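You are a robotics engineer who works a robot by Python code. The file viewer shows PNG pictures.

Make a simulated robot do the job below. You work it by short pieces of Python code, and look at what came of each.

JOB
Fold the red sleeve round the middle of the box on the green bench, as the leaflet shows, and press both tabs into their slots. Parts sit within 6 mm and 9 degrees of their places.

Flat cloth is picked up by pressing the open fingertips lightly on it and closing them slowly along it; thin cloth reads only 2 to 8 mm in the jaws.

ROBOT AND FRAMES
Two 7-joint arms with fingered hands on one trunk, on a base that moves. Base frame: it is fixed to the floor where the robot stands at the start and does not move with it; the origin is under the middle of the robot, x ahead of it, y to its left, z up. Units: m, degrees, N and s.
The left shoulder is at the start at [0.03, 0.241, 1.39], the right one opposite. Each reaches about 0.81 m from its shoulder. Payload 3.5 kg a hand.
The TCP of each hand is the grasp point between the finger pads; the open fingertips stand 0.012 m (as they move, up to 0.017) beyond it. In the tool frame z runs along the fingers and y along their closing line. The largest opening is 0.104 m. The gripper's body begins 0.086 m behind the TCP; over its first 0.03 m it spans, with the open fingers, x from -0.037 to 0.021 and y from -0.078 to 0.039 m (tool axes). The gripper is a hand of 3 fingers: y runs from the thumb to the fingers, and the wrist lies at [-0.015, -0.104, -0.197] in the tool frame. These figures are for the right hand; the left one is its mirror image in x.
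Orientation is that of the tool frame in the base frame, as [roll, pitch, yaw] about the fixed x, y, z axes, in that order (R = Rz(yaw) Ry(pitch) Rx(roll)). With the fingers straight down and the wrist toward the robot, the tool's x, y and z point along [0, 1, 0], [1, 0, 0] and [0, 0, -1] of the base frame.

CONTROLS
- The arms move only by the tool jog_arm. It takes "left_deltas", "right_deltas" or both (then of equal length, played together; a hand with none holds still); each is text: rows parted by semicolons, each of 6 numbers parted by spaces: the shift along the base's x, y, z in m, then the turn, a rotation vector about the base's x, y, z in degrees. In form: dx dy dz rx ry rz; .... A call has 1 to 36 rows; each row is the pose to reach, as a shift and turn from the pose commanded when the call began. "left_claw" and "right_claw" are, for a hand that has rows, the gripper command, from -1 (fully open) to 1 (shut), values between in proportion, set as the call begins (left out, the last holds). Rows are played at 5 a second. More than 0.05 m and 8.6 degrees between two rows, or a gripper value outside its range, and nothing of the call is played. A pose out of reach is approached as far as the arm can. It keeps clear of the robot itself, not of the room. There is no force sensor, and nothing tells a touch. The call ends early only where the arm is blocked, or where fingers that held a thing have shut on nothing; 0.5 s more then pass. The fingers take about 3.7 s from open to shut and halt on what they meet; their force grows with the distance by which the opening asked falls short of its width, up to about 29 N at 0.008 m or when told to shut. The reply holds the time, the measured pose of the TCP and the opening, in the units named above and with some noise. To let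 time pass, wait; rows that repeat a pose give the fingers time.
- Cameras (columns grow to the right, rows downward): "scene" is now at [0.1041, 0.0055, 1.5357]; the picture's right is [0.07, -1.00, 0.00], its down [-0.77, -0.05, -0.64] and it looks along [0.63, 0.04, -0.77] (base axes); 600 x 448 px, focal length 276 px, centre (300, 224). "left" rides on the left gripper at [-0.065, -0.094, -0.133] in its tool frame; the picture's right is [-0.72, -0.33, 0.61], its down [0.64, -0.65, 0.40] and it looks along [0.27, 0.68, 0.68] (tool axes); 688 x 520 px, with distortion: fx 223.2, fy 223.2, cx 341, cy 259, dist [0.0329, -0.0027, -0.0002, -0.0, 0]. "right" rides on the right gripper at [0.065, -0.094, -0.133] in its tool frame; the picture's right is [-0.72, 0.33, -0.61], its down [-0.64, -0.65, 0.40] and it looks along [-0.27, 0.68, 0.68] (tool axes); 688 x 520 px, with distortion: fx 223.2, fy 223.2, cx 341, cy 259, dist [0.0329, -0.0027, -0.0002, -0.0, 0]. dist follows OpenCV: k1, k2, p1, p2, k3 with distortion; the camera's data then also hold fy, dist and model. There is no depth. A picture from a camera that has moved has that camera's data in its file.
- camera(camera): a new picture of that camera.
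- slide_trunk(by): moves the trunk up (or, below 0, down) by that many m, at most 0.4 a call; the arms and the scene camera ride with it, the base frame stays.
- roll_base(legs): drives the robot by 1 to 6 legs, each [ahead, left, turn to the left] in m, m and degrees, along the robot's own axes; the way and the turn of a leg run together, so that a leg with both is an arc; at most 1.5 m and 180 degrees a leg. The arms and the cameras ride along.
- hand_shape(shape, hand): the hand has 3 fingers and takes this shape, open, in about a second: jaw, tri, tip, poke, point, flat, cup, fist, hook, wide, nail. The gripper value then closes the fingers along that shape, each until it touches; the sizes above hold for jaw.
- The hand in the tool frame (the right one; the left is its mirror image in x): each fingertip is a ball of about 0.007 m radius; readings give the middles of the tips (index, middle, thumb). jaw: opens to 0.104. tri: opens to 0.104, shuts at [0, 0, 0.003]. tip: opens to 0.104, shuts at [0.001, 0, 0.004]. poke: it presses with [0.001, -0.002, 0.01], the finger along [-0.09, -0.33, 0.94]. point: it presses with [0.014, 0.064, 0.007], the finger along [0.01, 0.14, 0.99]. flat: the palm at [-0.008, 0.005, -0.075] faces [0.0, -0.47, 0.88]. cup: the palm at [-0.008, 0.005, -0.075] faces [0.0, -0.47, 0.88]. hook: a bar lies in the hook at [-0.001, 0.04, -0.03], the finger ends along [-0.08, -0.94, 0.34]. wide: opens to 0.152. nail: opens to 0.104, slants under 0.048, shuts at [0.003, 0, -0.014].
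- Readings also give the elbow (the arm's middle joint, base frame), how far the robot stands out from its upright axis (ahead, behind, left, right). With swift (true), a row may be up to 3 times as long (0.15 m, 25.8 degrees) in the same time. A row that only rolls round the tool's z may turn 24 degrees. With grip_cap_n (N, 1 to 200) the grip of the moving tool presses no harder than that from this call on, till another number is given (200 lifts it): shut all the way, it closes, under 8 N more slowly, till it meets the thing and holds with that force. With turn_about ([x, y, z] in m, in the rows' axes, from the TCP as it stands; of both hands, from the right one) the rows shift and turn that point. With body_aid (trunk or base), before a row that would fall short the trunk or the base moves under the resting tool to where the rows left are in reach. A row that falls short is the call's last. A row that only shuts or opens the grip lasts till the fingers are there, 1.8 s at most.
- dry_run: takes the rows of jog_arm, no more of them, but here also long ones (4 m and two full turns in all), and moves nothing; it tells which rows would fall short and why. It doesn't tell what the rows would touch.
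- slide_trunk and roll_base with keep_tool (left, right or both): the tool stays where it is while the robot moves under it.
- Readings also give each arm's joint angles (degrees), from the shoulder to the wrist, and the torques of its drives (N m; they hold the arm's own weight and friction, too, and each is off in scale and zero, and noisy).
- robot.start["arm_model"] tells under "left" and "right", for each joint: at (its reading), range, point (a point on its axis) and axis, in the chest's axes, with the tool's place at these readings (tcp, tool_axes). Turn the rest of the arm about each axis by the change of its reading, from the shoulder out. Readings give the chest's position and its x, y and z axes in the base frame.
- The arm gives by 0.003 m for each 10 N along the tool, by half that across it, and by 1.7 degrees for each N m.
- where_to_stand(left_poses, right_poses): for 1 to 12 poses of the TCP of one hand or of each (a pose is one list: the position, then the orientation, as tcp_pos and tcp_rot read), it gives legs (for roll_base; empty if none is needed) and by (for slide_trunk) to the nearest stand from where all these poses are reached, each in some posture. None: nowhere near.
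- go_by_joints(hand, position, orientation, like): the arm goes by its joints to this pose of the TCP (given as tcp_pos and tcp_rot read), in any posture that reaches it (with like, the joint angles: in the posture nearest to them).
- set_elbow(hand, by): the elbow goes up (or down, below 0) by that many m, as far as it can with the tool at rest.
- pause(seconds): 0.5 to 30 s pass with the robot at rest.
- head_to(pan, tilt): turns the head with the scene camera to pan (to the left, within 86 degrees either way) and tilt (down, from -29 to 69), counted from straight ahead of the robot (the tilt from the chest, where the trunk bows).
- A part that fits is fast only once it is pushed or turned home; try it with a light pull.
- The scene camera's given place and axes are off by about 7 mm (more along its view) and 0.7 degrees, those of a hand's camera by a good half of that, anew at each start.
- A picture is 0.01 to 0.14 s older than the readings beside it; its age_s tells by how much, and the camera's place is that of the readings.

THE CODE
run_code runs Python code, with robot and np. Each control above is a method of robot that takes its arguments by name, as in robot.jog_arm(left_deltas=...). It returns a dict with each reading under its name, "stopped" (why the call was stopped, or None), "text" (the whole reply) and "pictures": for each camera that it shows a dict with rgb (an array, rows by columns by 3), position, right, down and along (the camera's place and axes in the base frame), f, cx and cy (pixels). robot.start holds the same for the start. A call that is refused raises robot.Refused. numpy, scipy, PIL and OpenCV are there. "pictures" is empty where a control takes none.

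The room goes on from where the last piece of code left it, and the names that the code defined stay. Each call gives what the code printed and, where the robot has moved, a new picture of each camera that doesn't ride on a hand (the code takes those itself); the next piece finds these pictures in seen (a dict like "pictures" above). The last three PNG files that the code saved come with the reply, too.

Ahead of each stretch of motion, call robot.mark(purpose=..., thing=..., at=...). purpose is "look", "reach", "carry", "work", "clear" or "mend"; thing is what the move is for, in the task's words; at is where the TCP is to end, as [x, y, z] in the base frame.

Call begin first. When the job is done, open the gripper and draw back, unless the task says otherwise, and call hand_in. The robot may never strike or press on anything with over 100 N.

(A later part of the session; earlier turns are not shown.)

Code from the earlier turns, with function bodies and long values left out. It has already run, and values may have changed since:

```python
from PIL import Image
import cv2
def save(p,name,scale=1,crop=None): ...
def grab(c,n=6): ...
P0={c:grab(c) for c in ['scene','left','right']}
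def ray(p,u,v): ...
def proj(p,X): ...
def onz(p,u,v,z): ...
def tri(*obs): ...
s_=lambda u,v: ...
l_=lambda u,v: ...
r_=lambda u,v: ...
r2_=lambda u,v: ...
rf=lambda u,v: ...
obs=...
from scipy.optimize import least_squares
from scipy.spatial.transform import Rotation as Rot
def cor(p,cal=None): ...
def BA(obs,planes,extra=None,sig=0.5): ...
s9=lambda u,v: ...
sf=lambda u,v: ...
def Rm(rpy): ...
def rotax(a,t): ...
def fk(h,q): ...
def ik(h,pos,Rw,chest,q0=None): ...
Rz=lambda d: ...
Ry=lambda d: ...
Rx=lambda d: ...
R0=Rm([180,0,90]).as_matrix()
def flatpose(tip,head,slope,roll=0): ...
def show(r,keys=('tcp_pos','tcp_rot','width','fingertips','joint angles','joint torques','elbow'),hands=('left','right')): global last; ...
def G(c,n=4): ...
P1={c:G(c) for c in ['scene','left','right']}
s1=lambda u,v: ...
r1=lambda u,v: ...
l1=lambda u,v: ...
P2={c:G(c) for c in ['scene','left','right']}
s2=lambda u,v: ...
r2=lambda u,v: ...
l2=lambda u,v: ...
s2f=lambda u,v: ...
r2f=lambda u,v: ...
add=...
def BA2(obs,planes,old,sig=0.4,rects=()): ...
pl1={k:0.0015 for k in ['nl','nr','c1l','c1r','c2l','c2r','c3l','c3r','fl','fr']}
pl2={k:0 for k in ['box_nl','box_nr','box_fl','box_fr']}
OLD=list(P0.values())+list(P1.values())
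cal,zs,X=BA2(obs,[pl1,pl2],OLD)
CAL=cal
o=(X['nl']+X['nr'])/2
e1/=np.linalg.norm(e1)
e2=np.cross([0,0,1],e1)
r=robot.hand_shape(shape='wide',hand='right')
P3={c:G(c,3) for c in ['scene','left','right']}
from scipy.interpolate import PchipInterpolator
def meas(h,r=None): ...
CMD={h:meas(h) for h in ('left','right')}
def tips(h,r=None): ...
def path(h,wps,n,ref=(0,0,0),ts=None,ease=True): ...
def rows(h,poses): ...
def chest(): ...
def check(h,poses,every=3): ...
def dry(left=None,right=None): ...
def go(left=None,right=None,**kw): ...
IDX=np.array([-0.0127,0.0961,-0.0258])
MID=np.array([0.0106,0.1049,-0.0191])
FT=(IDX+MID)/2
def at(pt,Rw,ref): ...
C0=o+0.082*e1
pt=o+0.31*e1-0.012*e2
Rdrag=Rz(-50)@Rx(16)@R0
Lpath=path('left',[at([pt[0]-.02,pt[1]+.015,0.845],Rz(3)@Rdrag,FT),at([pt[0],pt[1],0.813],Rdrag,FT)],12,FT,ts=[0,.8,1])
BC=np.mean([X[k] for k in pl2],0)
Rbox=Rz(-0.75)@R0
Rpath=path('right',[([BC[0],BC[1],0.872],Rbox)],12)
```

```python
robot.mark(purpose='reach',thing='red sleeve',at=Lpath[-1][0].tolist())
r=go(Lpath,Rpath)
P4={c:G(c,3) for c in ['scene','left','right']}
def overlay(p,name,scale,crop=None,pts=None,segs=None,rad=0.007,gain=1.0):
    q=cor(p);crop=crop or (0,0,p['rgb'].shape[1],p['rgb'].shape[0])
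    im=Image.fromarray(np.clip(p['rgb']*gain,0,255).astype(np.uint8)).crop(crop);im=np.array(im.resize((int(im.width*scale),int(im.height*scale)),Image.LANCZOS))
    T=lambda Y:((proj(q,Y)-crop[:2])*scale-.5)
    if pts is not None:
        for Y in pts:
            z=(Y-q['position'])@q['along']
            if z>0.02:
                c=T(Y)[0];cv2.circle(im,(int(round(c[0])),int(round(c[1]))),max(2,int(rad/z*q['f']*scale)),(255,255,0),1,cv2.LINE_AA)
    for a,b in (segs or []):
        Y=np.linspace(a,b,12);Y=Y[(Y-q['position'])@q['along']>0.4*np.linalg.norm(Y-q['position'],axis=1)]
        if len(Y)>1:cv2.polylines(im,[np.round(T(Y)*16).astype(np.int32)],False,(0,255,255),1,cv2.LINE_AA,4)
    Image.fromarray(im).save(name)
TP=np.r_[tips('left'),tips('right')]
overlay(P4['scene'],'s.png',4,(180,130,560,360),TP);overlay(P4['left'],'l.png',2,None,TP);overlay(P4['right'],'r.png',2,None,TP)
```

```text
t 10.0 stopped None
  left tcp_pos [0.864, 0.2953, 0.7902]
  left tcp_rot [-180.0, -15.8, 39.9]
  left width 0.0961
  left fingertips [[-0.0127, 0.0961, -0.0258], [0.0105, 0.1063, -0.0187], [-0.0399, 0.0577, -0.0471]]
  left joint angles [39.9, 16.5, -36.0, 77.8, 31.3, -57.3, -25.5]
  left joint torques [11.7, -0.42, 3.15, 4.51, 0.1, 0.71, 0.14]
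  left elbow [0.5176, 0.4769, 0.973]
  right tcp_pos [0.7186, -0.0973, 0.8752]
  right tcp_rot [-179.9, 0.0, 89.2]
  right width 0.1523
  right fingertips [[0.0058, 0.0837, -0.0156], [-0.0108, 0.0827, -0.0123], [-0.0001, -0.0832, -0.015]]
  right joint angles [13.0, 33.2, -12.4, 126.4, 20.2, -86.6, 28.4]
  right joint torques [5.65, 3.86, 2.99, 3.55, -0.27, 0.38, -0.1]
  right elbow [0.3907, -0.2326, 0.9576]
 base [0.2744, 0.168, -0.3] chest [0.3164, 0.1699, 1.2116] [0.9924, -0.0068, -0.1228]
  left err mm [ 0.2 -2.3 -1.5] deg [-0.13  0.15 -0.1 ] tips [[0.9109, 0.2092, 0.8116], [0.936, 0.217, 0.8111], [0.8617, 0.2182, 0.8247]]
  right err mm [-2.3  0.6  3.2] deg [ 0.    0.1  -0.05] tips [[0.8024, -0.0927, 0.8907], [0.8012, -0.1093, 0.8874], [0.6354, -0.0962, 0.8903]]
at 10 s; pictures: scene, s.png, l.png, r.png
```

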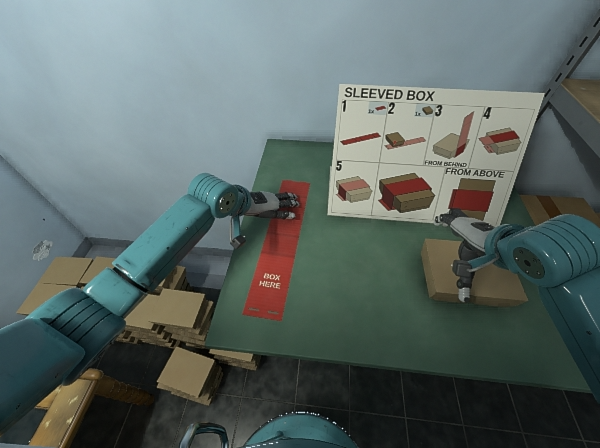

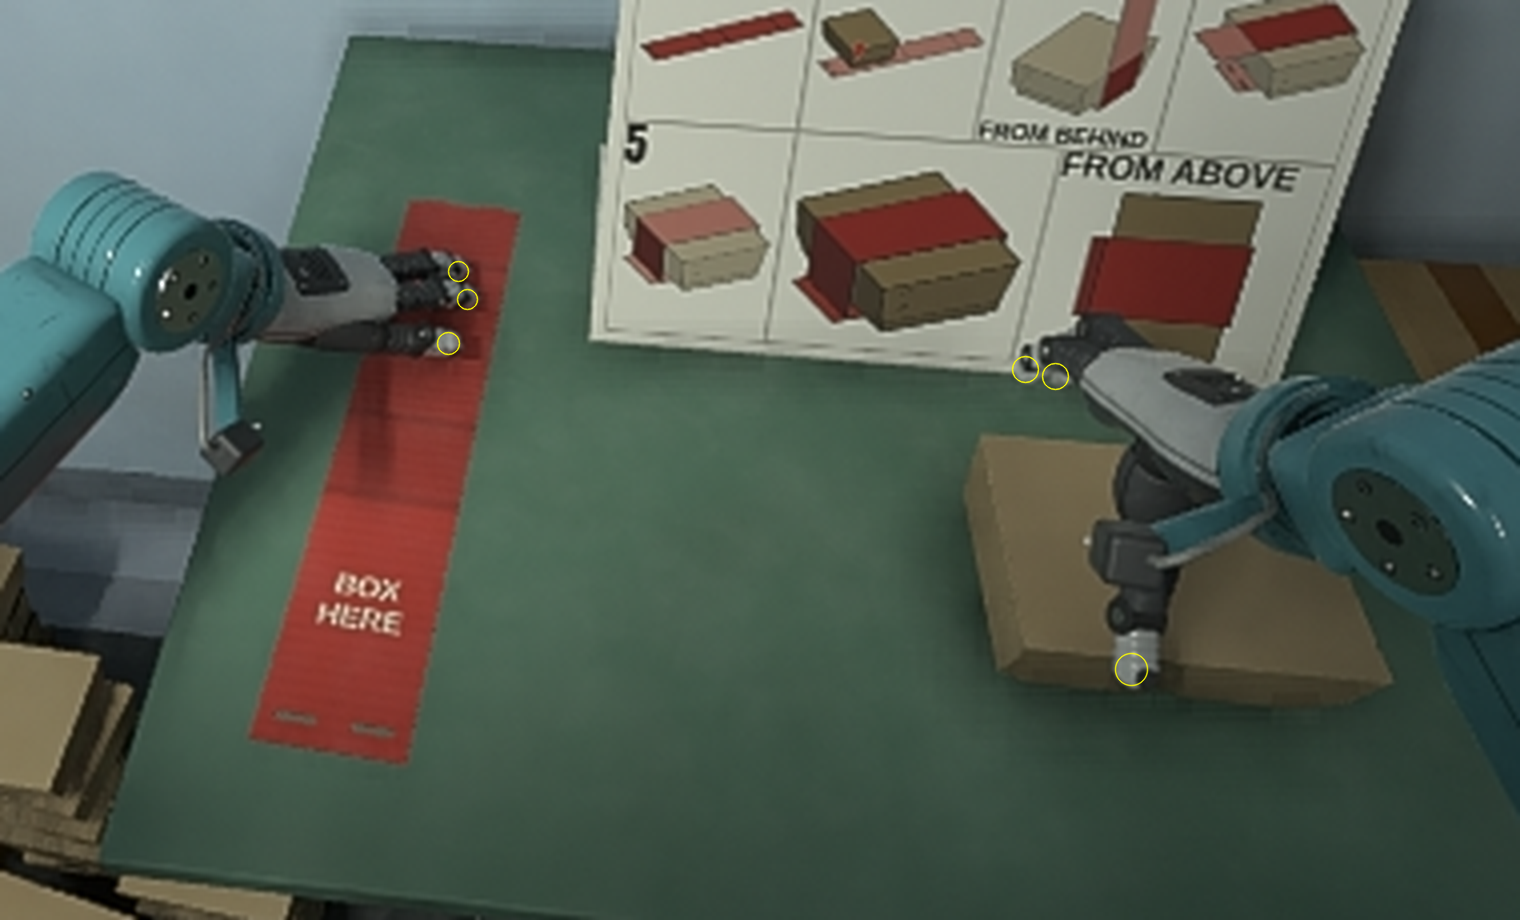

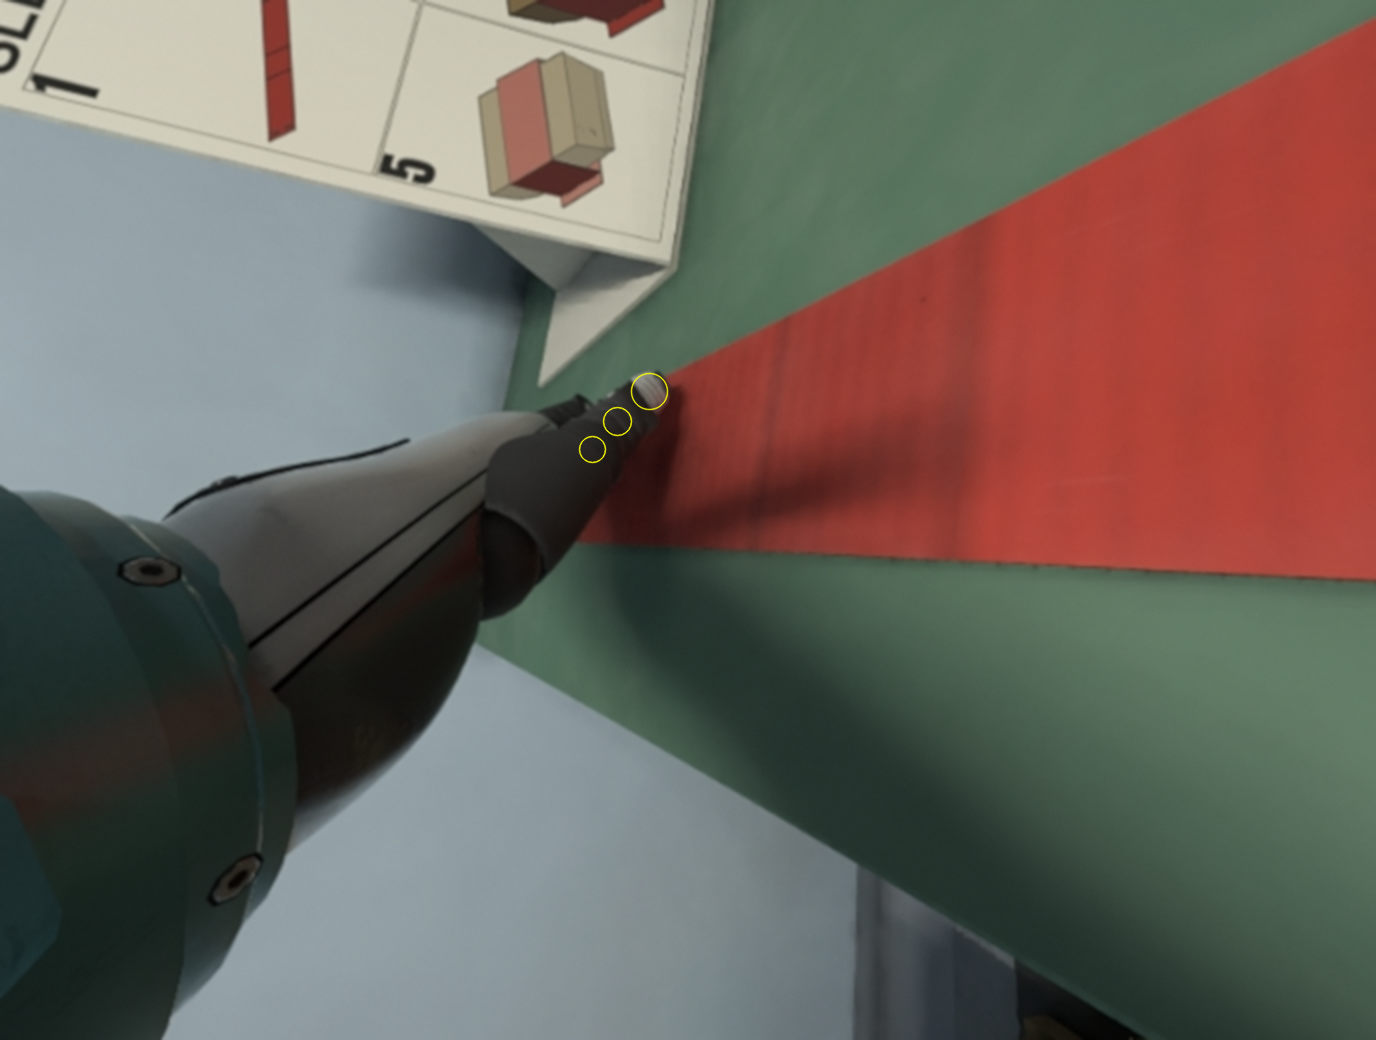

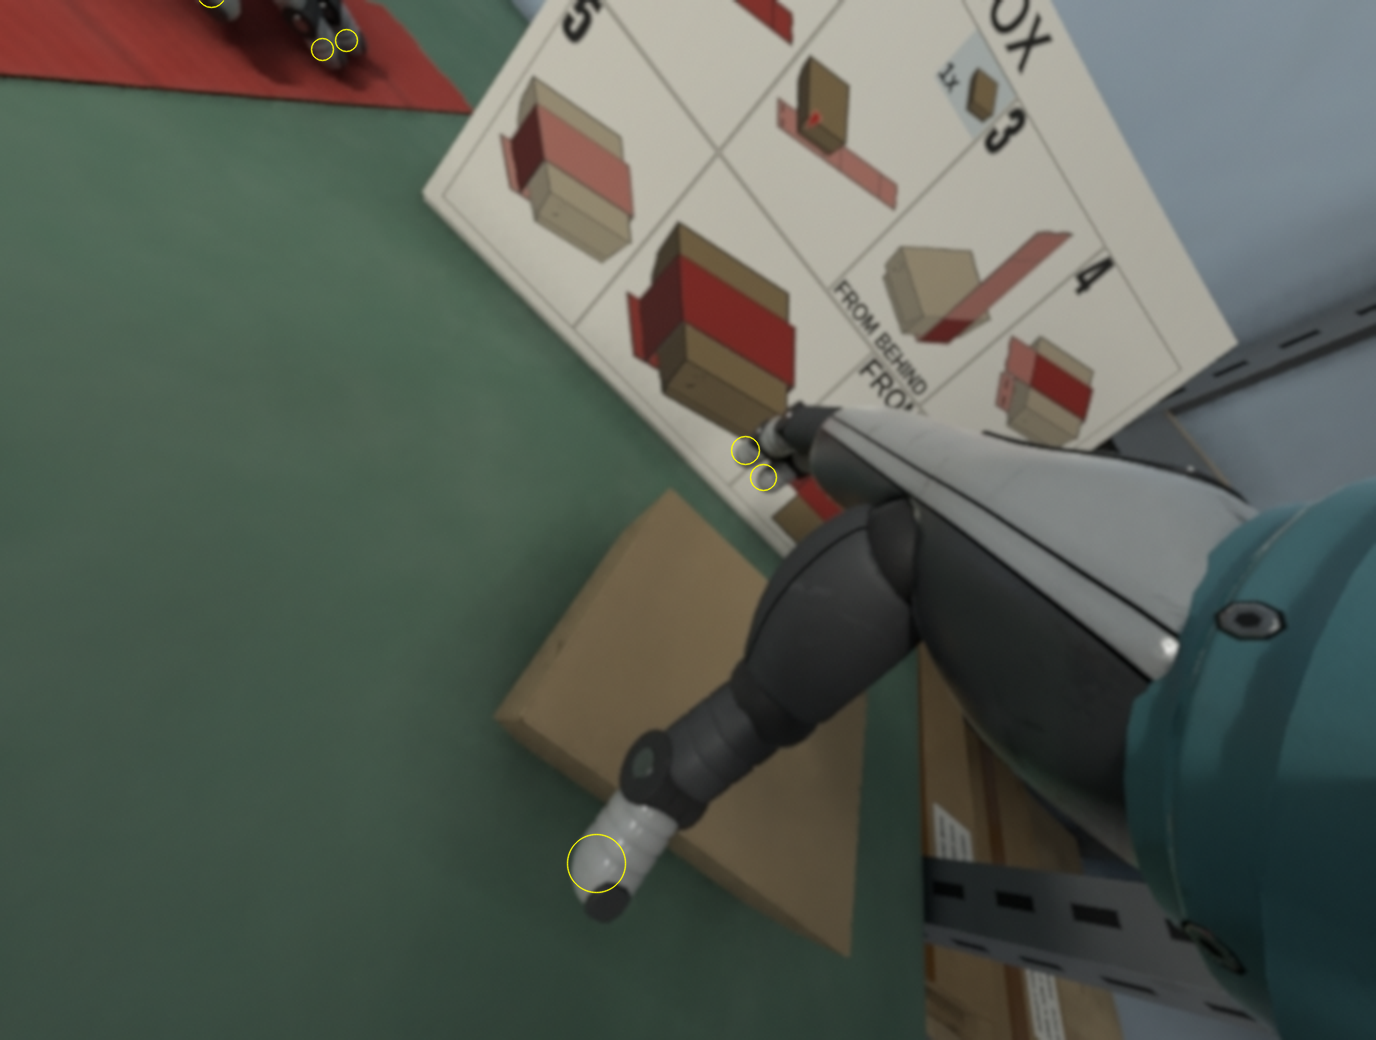

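```python
P4b={c:G(c,3) for c in ['scene','left','right']}
for c in P4:print(c,P4[c]['position'],P4b[c]['position'])
ZB=0.7977
def sleeve_segs(o,hd,z=None):
    a=Rz(hd)[:,0];b=Rz(hd)[:,1];o=np.array([o[0],o[1],z or ZB+.0015])
    return [(o+s*a+.04*b,o+s*a-.04*b) for s in (0,.1495,.208,.343,.400)]+[(o+w*b,o+.4*a+w*b) for w in (.04,-.04)]+[(o+.0145*a+w*.009*b,o+.0145*a+w*.0315*b) for w in (1,-1)]
bx=[X[k] for k in ['box_nl','box_nr','box_fr','box_fl']]
SG=sleeve_segs(o,-6.52)+[(bx[i],bx[(i+1)%4]) for i in range(4)]+[(X['bench_nl'],X['bench_fl']),(X['leaf_bl'],X['leaf_tl']),(X['leaf_bl'],X['leaf_br'])]
overlay(P4b['right'],'r.png',6,(20,0,280,130),TP,SG,gain=1.6)
overlay(P4b['right'],'r2.png',5,(220,220,460,500),TP,SG,gain=1.6)
overlay(P4b['left'],'l.png',2,None,TP,SG)
```

```text
scene [0.4213 0.1741 1.3548] [0.4213 0.1741 1.3548]
left [0.7279 0.3051 0.9017] [0.7279 0.3051 0.9017]
right [ 0.6242 -0.0313  1.0069] [ 0.6242 -0.0313  1.0069]
at 10 s; pictures: r.png, r2.png, l.png
```

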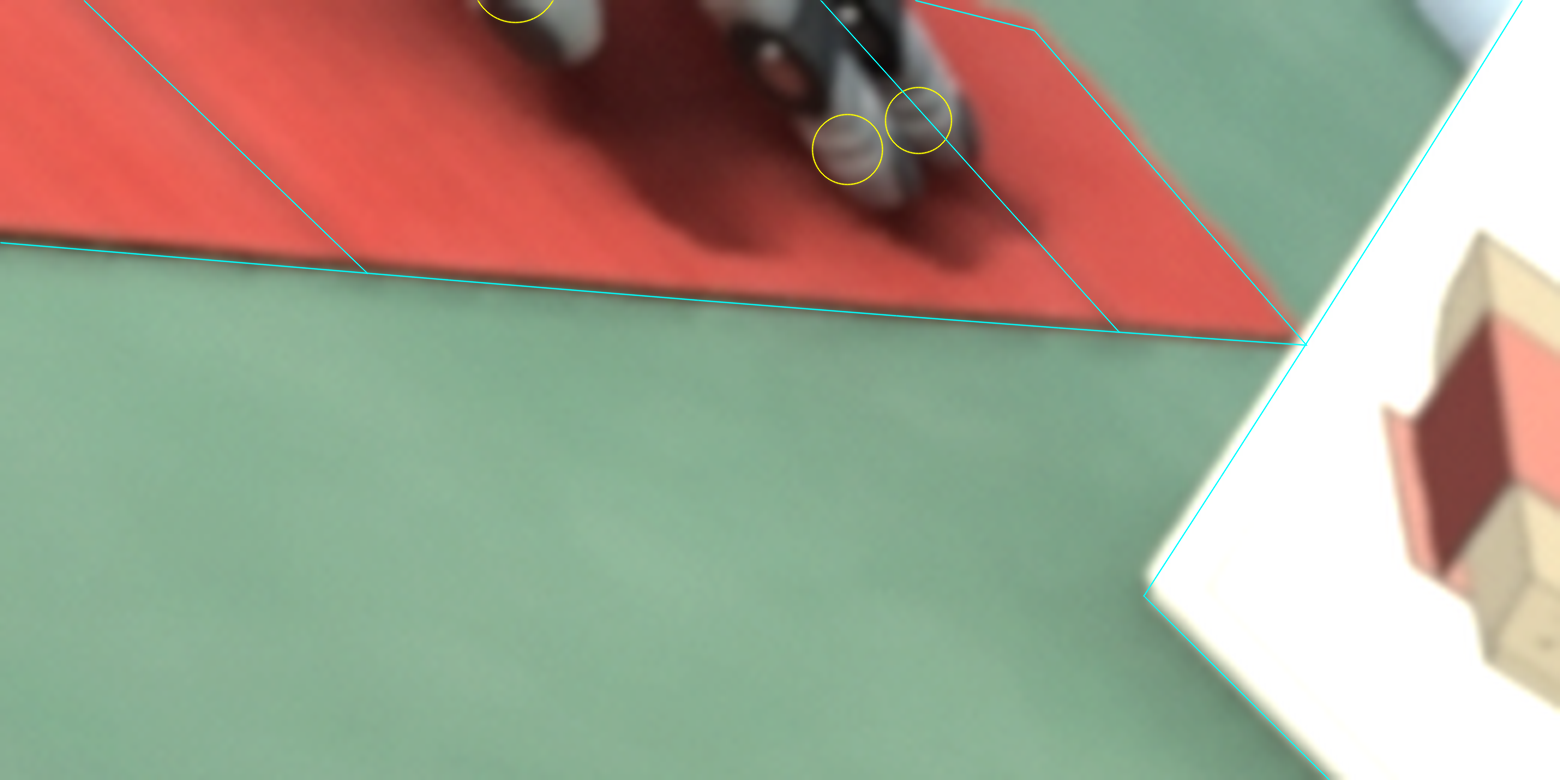

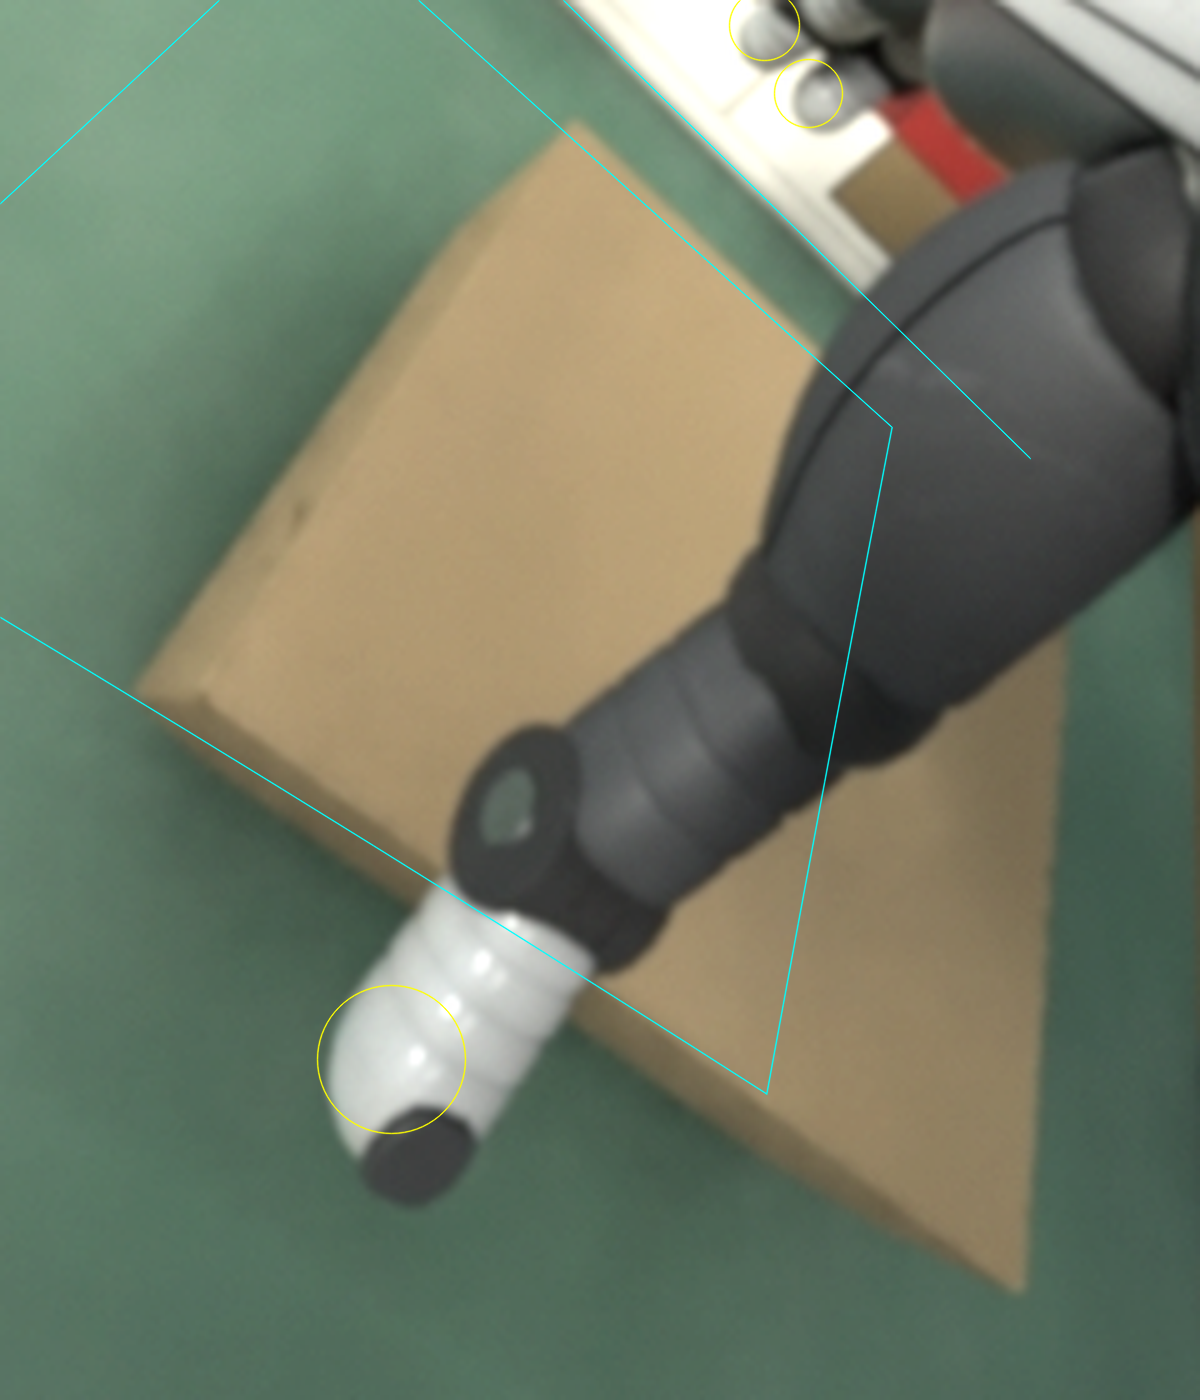

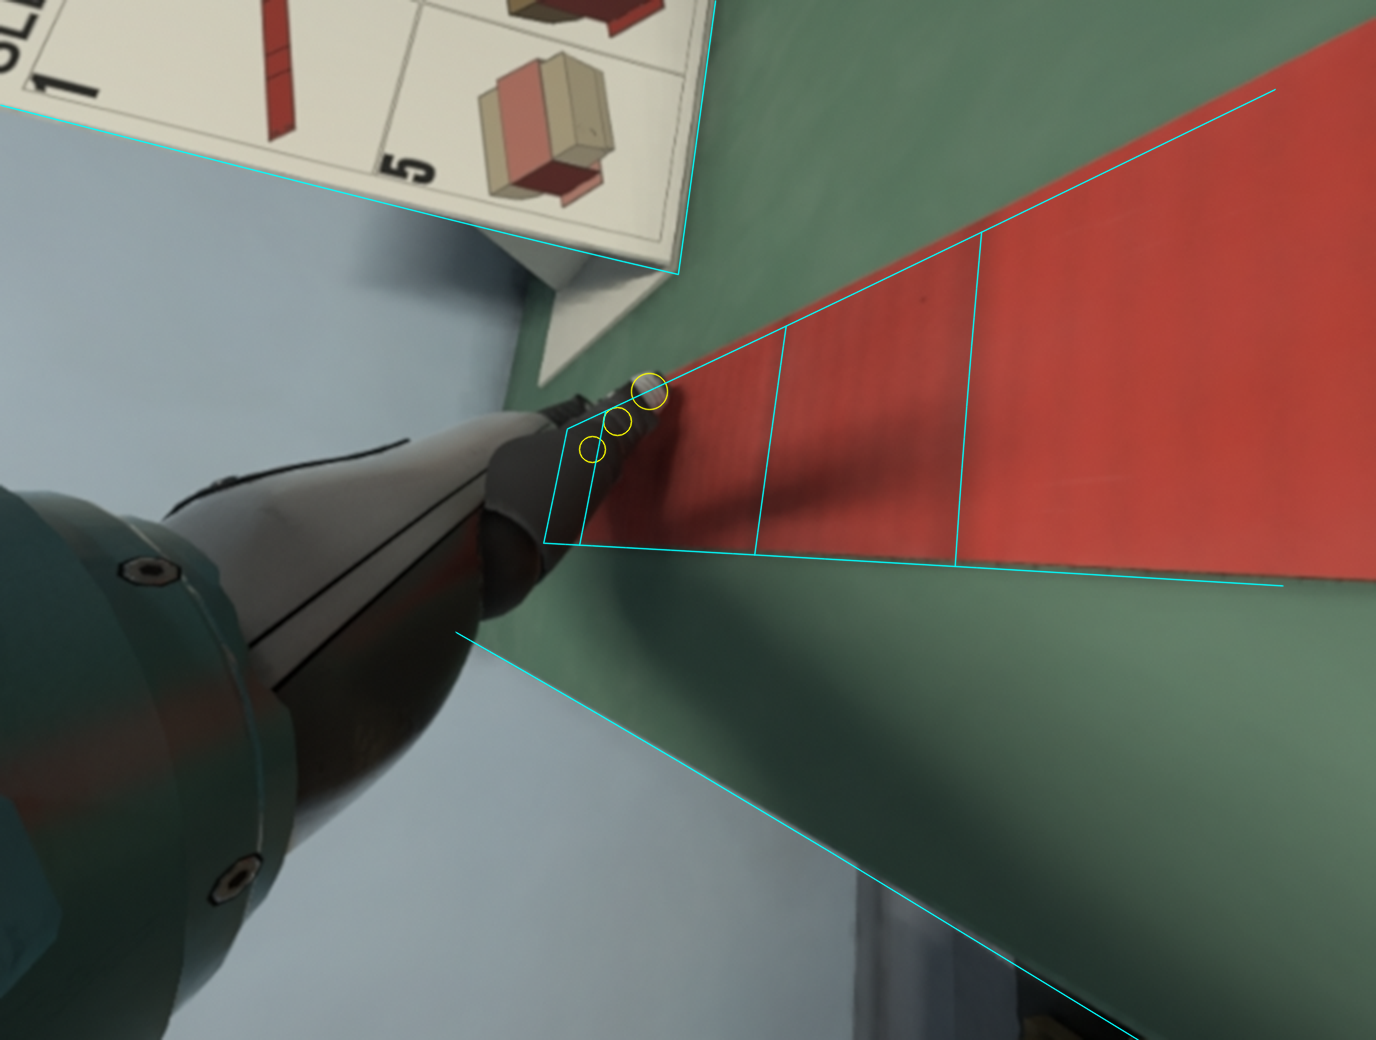

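```python
r4=lambda u,v:(cor(P4b['right']),220+u/5,220+v/5)
s4=lambda u,v:(cor(P4['scene']),180+u/4,130+v/4)
for k,a,b in [('nl',r4(205,692),s4(1026,650)),('fl',r4(577,117),s4(982,435)),('nr',r4(1026,1297),s4(1394,681))]:
    print(k,tri(a,b),onz(*a,.851),onz(*b,.851),X['box_'+k])
a=np.concatenate([P3['scene']['rgb'][160:400,320:600],P4b['scene']['rgb'][160:400,320:600]],1)
Image.fromarray(a).resize((1680,720),Image.LANCZOS).save('s.png')
print(r['text'])
```

```text
nl (array([ 0.6645, -0.0757,  0.8442]), [np.float64(1.1867001330817352e-05), np.float64(1.1867001330828727e-05)]) [ 0.6628 -0.0738  0.851 ] [ 0.6613 -0.0723  0.851 ] [ 0.6585 -0.0135  0.8511]
fl (array([ 0.7846, -0.0787,  0.8555]), [np.float64(0.0005440282900256877), np.float64(0.0005440282900257568)]) [ 0.79   -0.0806  0.851 ] [ 0.7874 -0.0804  0.851 ] [ 0.7855 -0.0157  0.851 ]
nr (array([ 0.6523, -0.2376,  0.8536]), [np.float64(2.86018997953595e-05), np.float64(2.860189979509878e-05)]) [ 0.6528 -0.2411  0.851 ] [ 0.6536 -0.2398  0.851 ] [ 0.6574 -0.18    0.851 ]
time: 10.0
left_tcp_pos: [0.864, 0.2953, 0.7902]
left_tcp_rot: [-180.0, -15.8, 39.9]
left_width: 0.0961
left_shape: flat
left_fingertips: [[-0.0127, 0.0961, -0.0258], [0.0105, 0.1063, -0.0187], [-0.0399, 0.0577, -0.0471]]
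left_joint angles: [39.9, 16.5, -36.0, 77.8, 31.3, -57.3, -25.5]
left_joint torques: [11.7, -0.42, 3.15, 4.51, 0.1, 0.71, 0.14]
left_elbow: [0.5176, 0.4769, 0.973]
right_tcp_pos: [0.7186, -0.0973, 0.8752]
right_tcp_rot: [-179.9, 0.0, 89.2]
right_width: 0.1523
right_shape: wide
right_fingertips: [[0.0058, 0.0837, -0.0156], [-0.0108, 0.0827, -0.0123], [-0.0001, -0.0832, -0.015]]
right_joint angles: [13.0, 33.2, -12.4, 126.4, 20.2, -86.6, 28.4]
right_joint torques: [5.65, 3.86, 2.99, 3.55, -0.27, 0.38, -0.1]
right_elbow: [0.3907, -0.2326, 0.9576]
left joints allow a turn about the tool's z of: [60.0, -70.0]
right joints allow a turn about the tool's z of: [80.0, -220.0]
trunk travel left (down, up): [-0.305, 0.449]
robot x, y, heading: [0.2744, 0.168, -0.3]
stands out: [0.675, 0.24, 0.384, 0.473]
chest position: [0.3164, 0.1699, 1.2116]
chest axes: [[0.9924, -0.0068, -0.1228], [0.0069, 1.0, 0.0], [0.1228, -0.0008, 0.9924]]
head pan, tilt: [3.8, 50.5]
at 10 s; pictures: s.png
```

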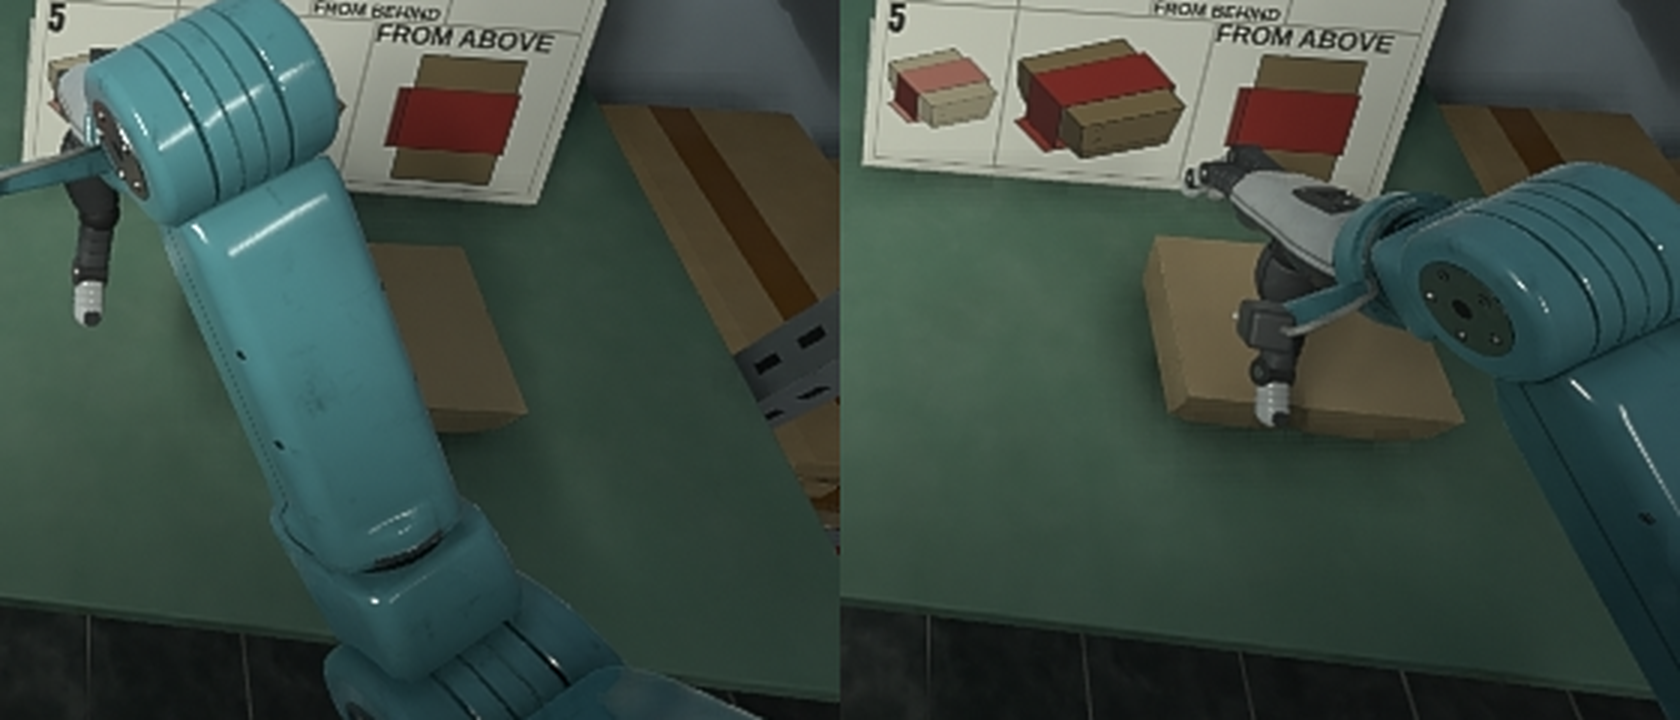

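```python
Lpath=path('left',[at([pt[0],pt[1],0.8065],Rdrag,FT)],4,FT)
Rbox=Rz(-3.1)@R0
Rpath=path('right',[([0.723,-0.161,0.862],Rbox)],4)
robot.mark(purpose='reach',thing='red sleeve',at=Lpath[-1][0].tolist())
r=go(Lpath,Rpath)
P5={c:G(c,3) for c in ['scene','left','right']}
TP=np.r_[tips('left'),tips('right')]
overlay(P5['scene'],'s.png',4,(180,130,560,360),TP);overlay(P5['left'],'l.png',2,None,TP,SG);overlay(P5['right'],'r.png',2,None,TP,gain=1.4)
```

```text
t 11.4 stopped None
  left tcp_pos [0.8633, 0.2966, 0.7872]
  left tcp_rot [179.6, -15.9, 40.0]
  left width 0.0
  left fingertips [[-0.0112, 0.0965, -0.0249], [0.0116, 0.1055, -0.0195], [-0.0399, 0.0577, -0.0471]]
  left joint angles [39.4, 16.5, -36.0, 77.4, 31.1, -56.0, -25.7]
  left joint torques [10.12, -0.11, 2.18, 3.6, -0.03, 0.38, 0.08]
  left elbow [0.5151, 0.4779, 0.9735]
  right tcp_pos [0.7218, -0.1601, 0.8666]
  right tcp_rot [-180.0, -0.1, 86.9]
  right width 0.1523
  right fingertips [[0.0058, 0.0837, -0.0156], [-0.0108, 0.0827, -0.0123], [-0.0001, -0.0832, -0.015]]
  right joint angles [8.2, 38.5, -3.8, 121.8, 26.9, -79.7, 24.7]
  right joint torques [5.3, 5.72, 3.93, 3.29, -0.2, 0.47, -0.09]
  right elbow [0.3696, -0.2572, 0.9739]
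 base [0.2744, 0.168, -0.3] chest [0.3161, 0.1699, 1.2117] [0.9925, -0.0068, -0.1224]
  left err mm [-0.5 -1.   2. ] deg [-0.36 -0.17 -0.11] tips [[0.9116, 0.2114, 0.8087], [0.9353, 0.2195, 0.8098], [0.8608, 0.2196, 0.822]]
  right err mm [-1.2  0.9  4.6] deg [ 0.1  -0.01  0.  ] tips [[0.8057, -0.1589, 0.8822], [0.8038, -0.1754, 0.8789], [0.6387, -0.1557, 0.8816]]
at 11 s; pictures: scene, s.png, l.png, r.png
```

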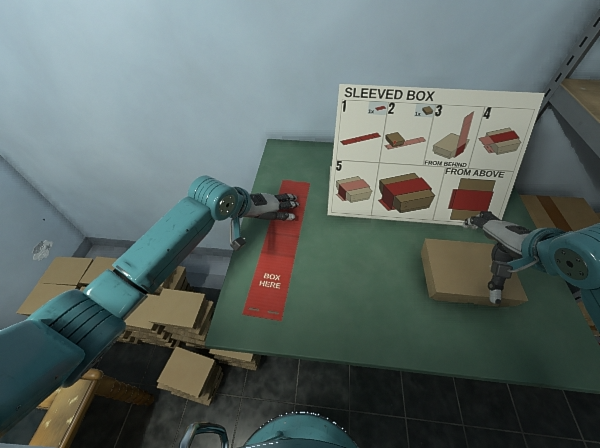

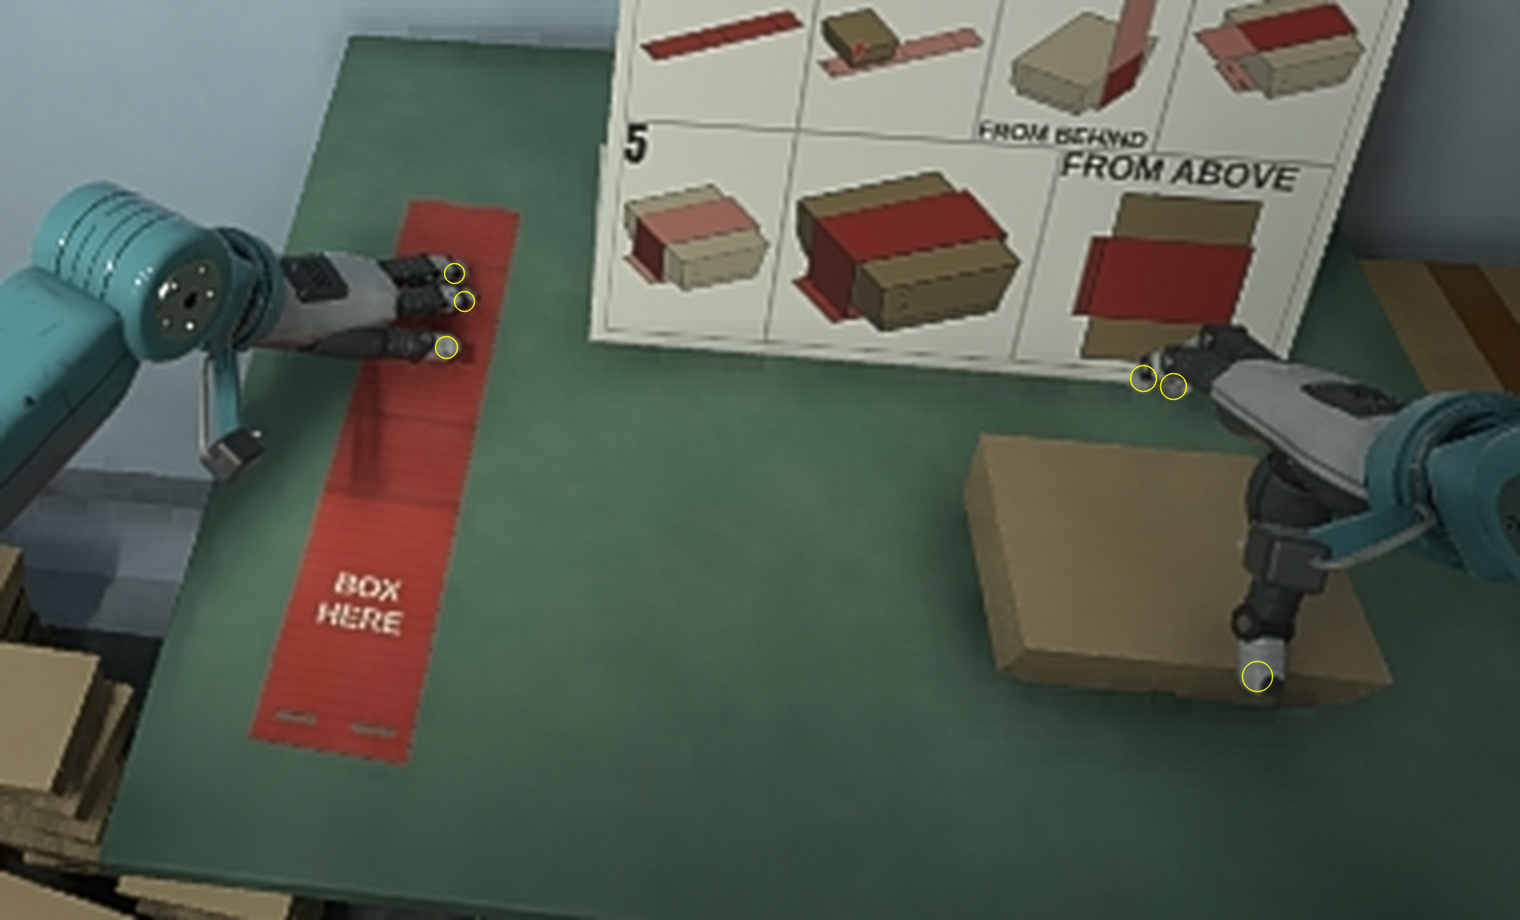

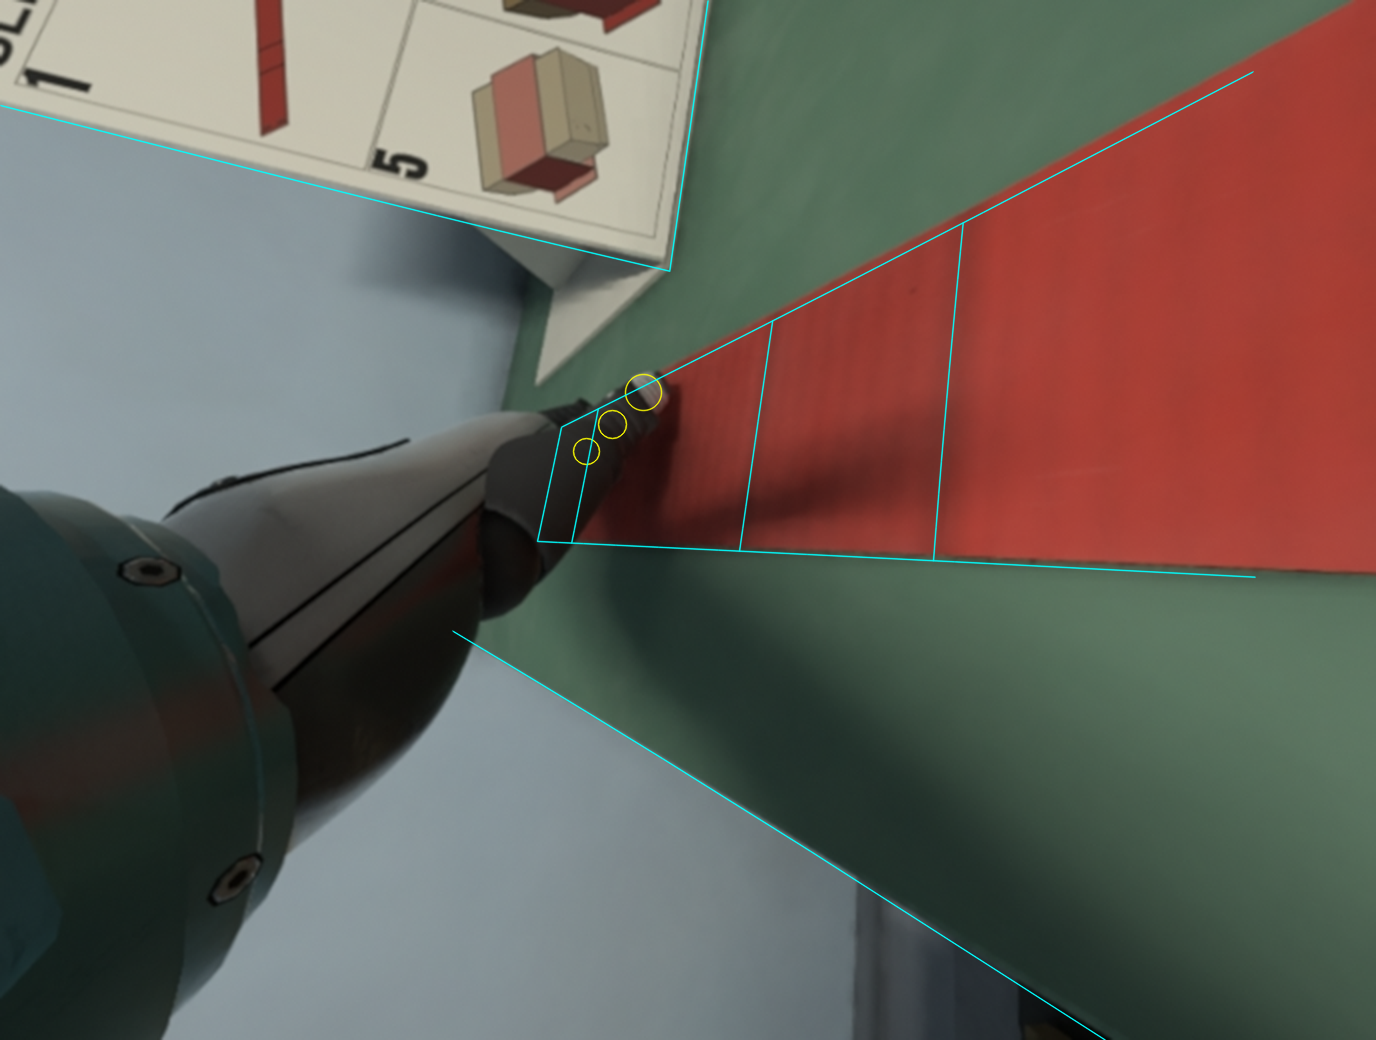

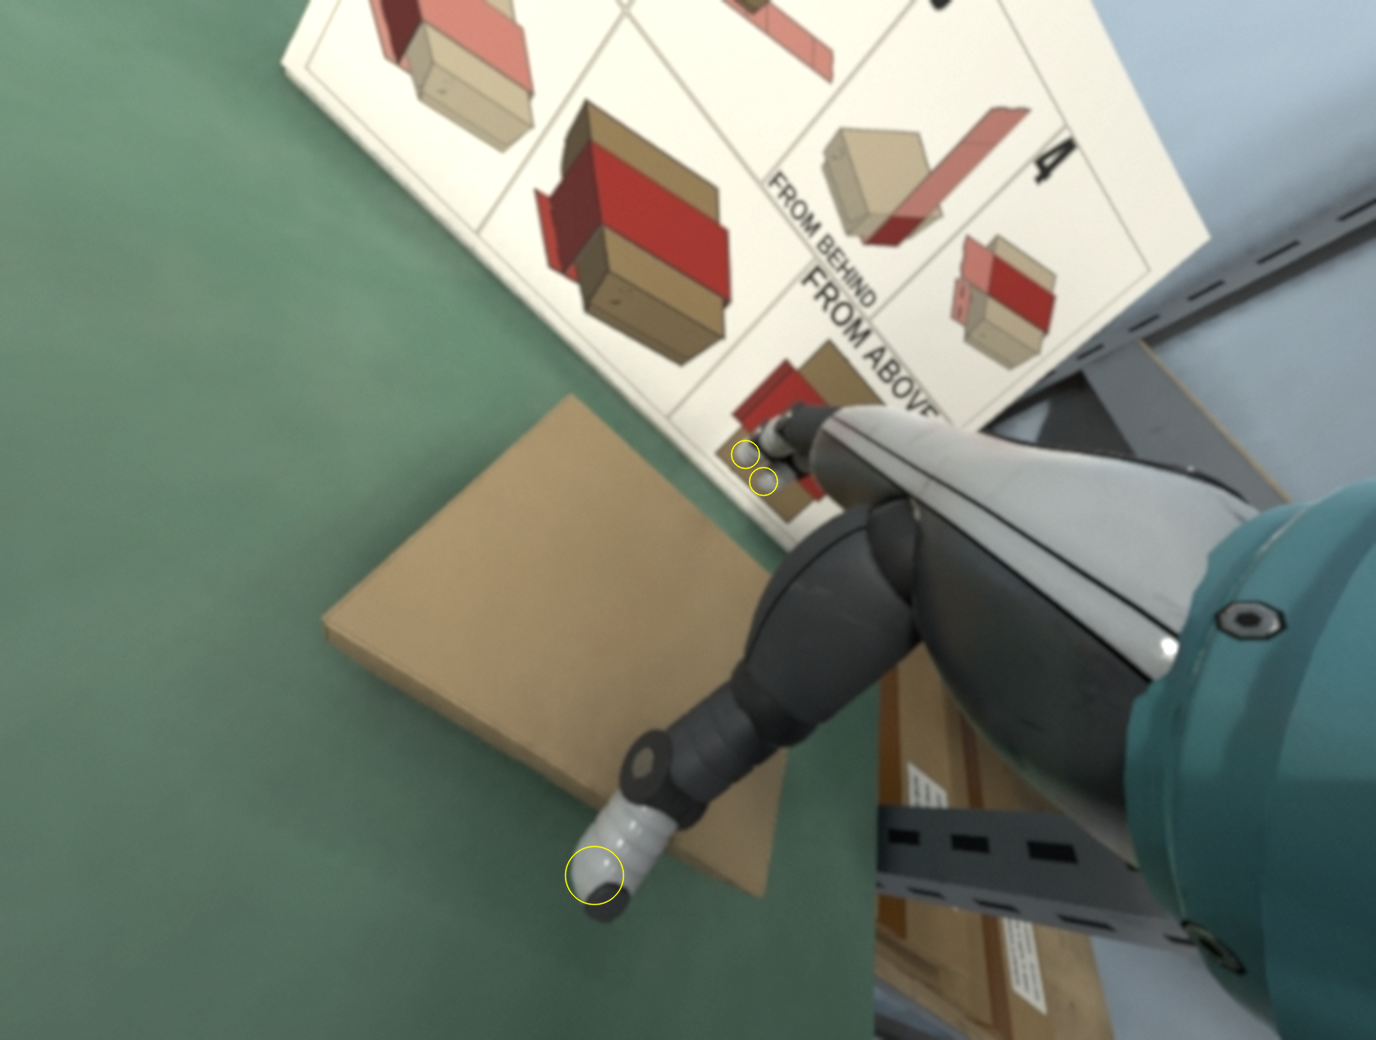

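```python
n=10;Lpath=[]
for u in np.arange(1,n+1)/n:
    a=23.5*(0.5*u+0.5*(3*u*u-2*u**3))
    q=C0+Rz(a)@(pt-C0);q[2]=0.8055
    Lpath.append(at(q,Rz(a)@Rdrag,FT))
check('left',Lpath)
robot.mark(purpose='work',thing='red sleeve',at=Lpath[-1][0].tolist())
r=go(Lpath)
P6={c:G(c,3) for c in ['scene','left']}
TP=np.r_[tips('left'),tips('right')]
o2=C0+Rz(23.5)@(o-C0)
SG=sleeve_segs(o2,17)+[(X['bench_nl'],X['bench_fl'])]
overlay(P6['scene'],'s.png',5,(130,130,400,360),TP,SG);overlay(P6['left'],'l.png',2,None,TP,SG)
```

```text
left max step 0.0087 2.9
   0 [ 39.  17. -36.  78.  30. -56. -24.] 0.0 elbow [0.513 0.479 0.972] wrist [0.764 0.354 0.978]
   3 [ 36.  18. -33.  82.  23. -59. -16.] 0.0 elbow [0.5   0.485 0.964] wrist [0.75  0.361 0.978]
   6 [ 32.  18. -30.  87.  16. -62.  -7.] 0.0 elbow [0.482 0.49  0.955] wrist [0.734 0.368 0.978]
   9 [ 29.  18. -29.  90.  11. -64.  -2.] 0.0 elbow [0.47  0.491 0.949] wrist [0.721 0.371 0.978]
t 13.9 stopped None
  left tcp_pos [0.8322, 0.3598, 0.7846]
  left tcp_rot [179.4, -16.0, 63.6]
  left width 0.096
  left fingertips [[-0.0112, 0.0957, -0.0251], [0.0104, 0.1069, -0.0202], [-0.0399, 0.0577, -0.0471]]
  left joint angles [28.6, 18.7, -28.7, 91.0, 11.2, -63.7, -1.3]
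  left joint torques [7.63, 1.4, 2.23, 2.98, -0.28, -0.18, 0.07]
  left elbow [0.4676, 0.4928, 0.9489]
 base [0.2744, 0.1679, -0.3] chest [0.3161, 0.1697, 1.2117] [0.9924, -0.0068, -0.1225]
  left err mm [-0.4 -0.4  0.4] deg [-0.26 -0.52 -0.07] tips [[0.9097, 0.3013, 0.8066], [0.9296, 0.3161, 0.808], [0.8605, 0.2882, 0.8195]]
at 14 s; pictures: scene, s.png, l.png
```

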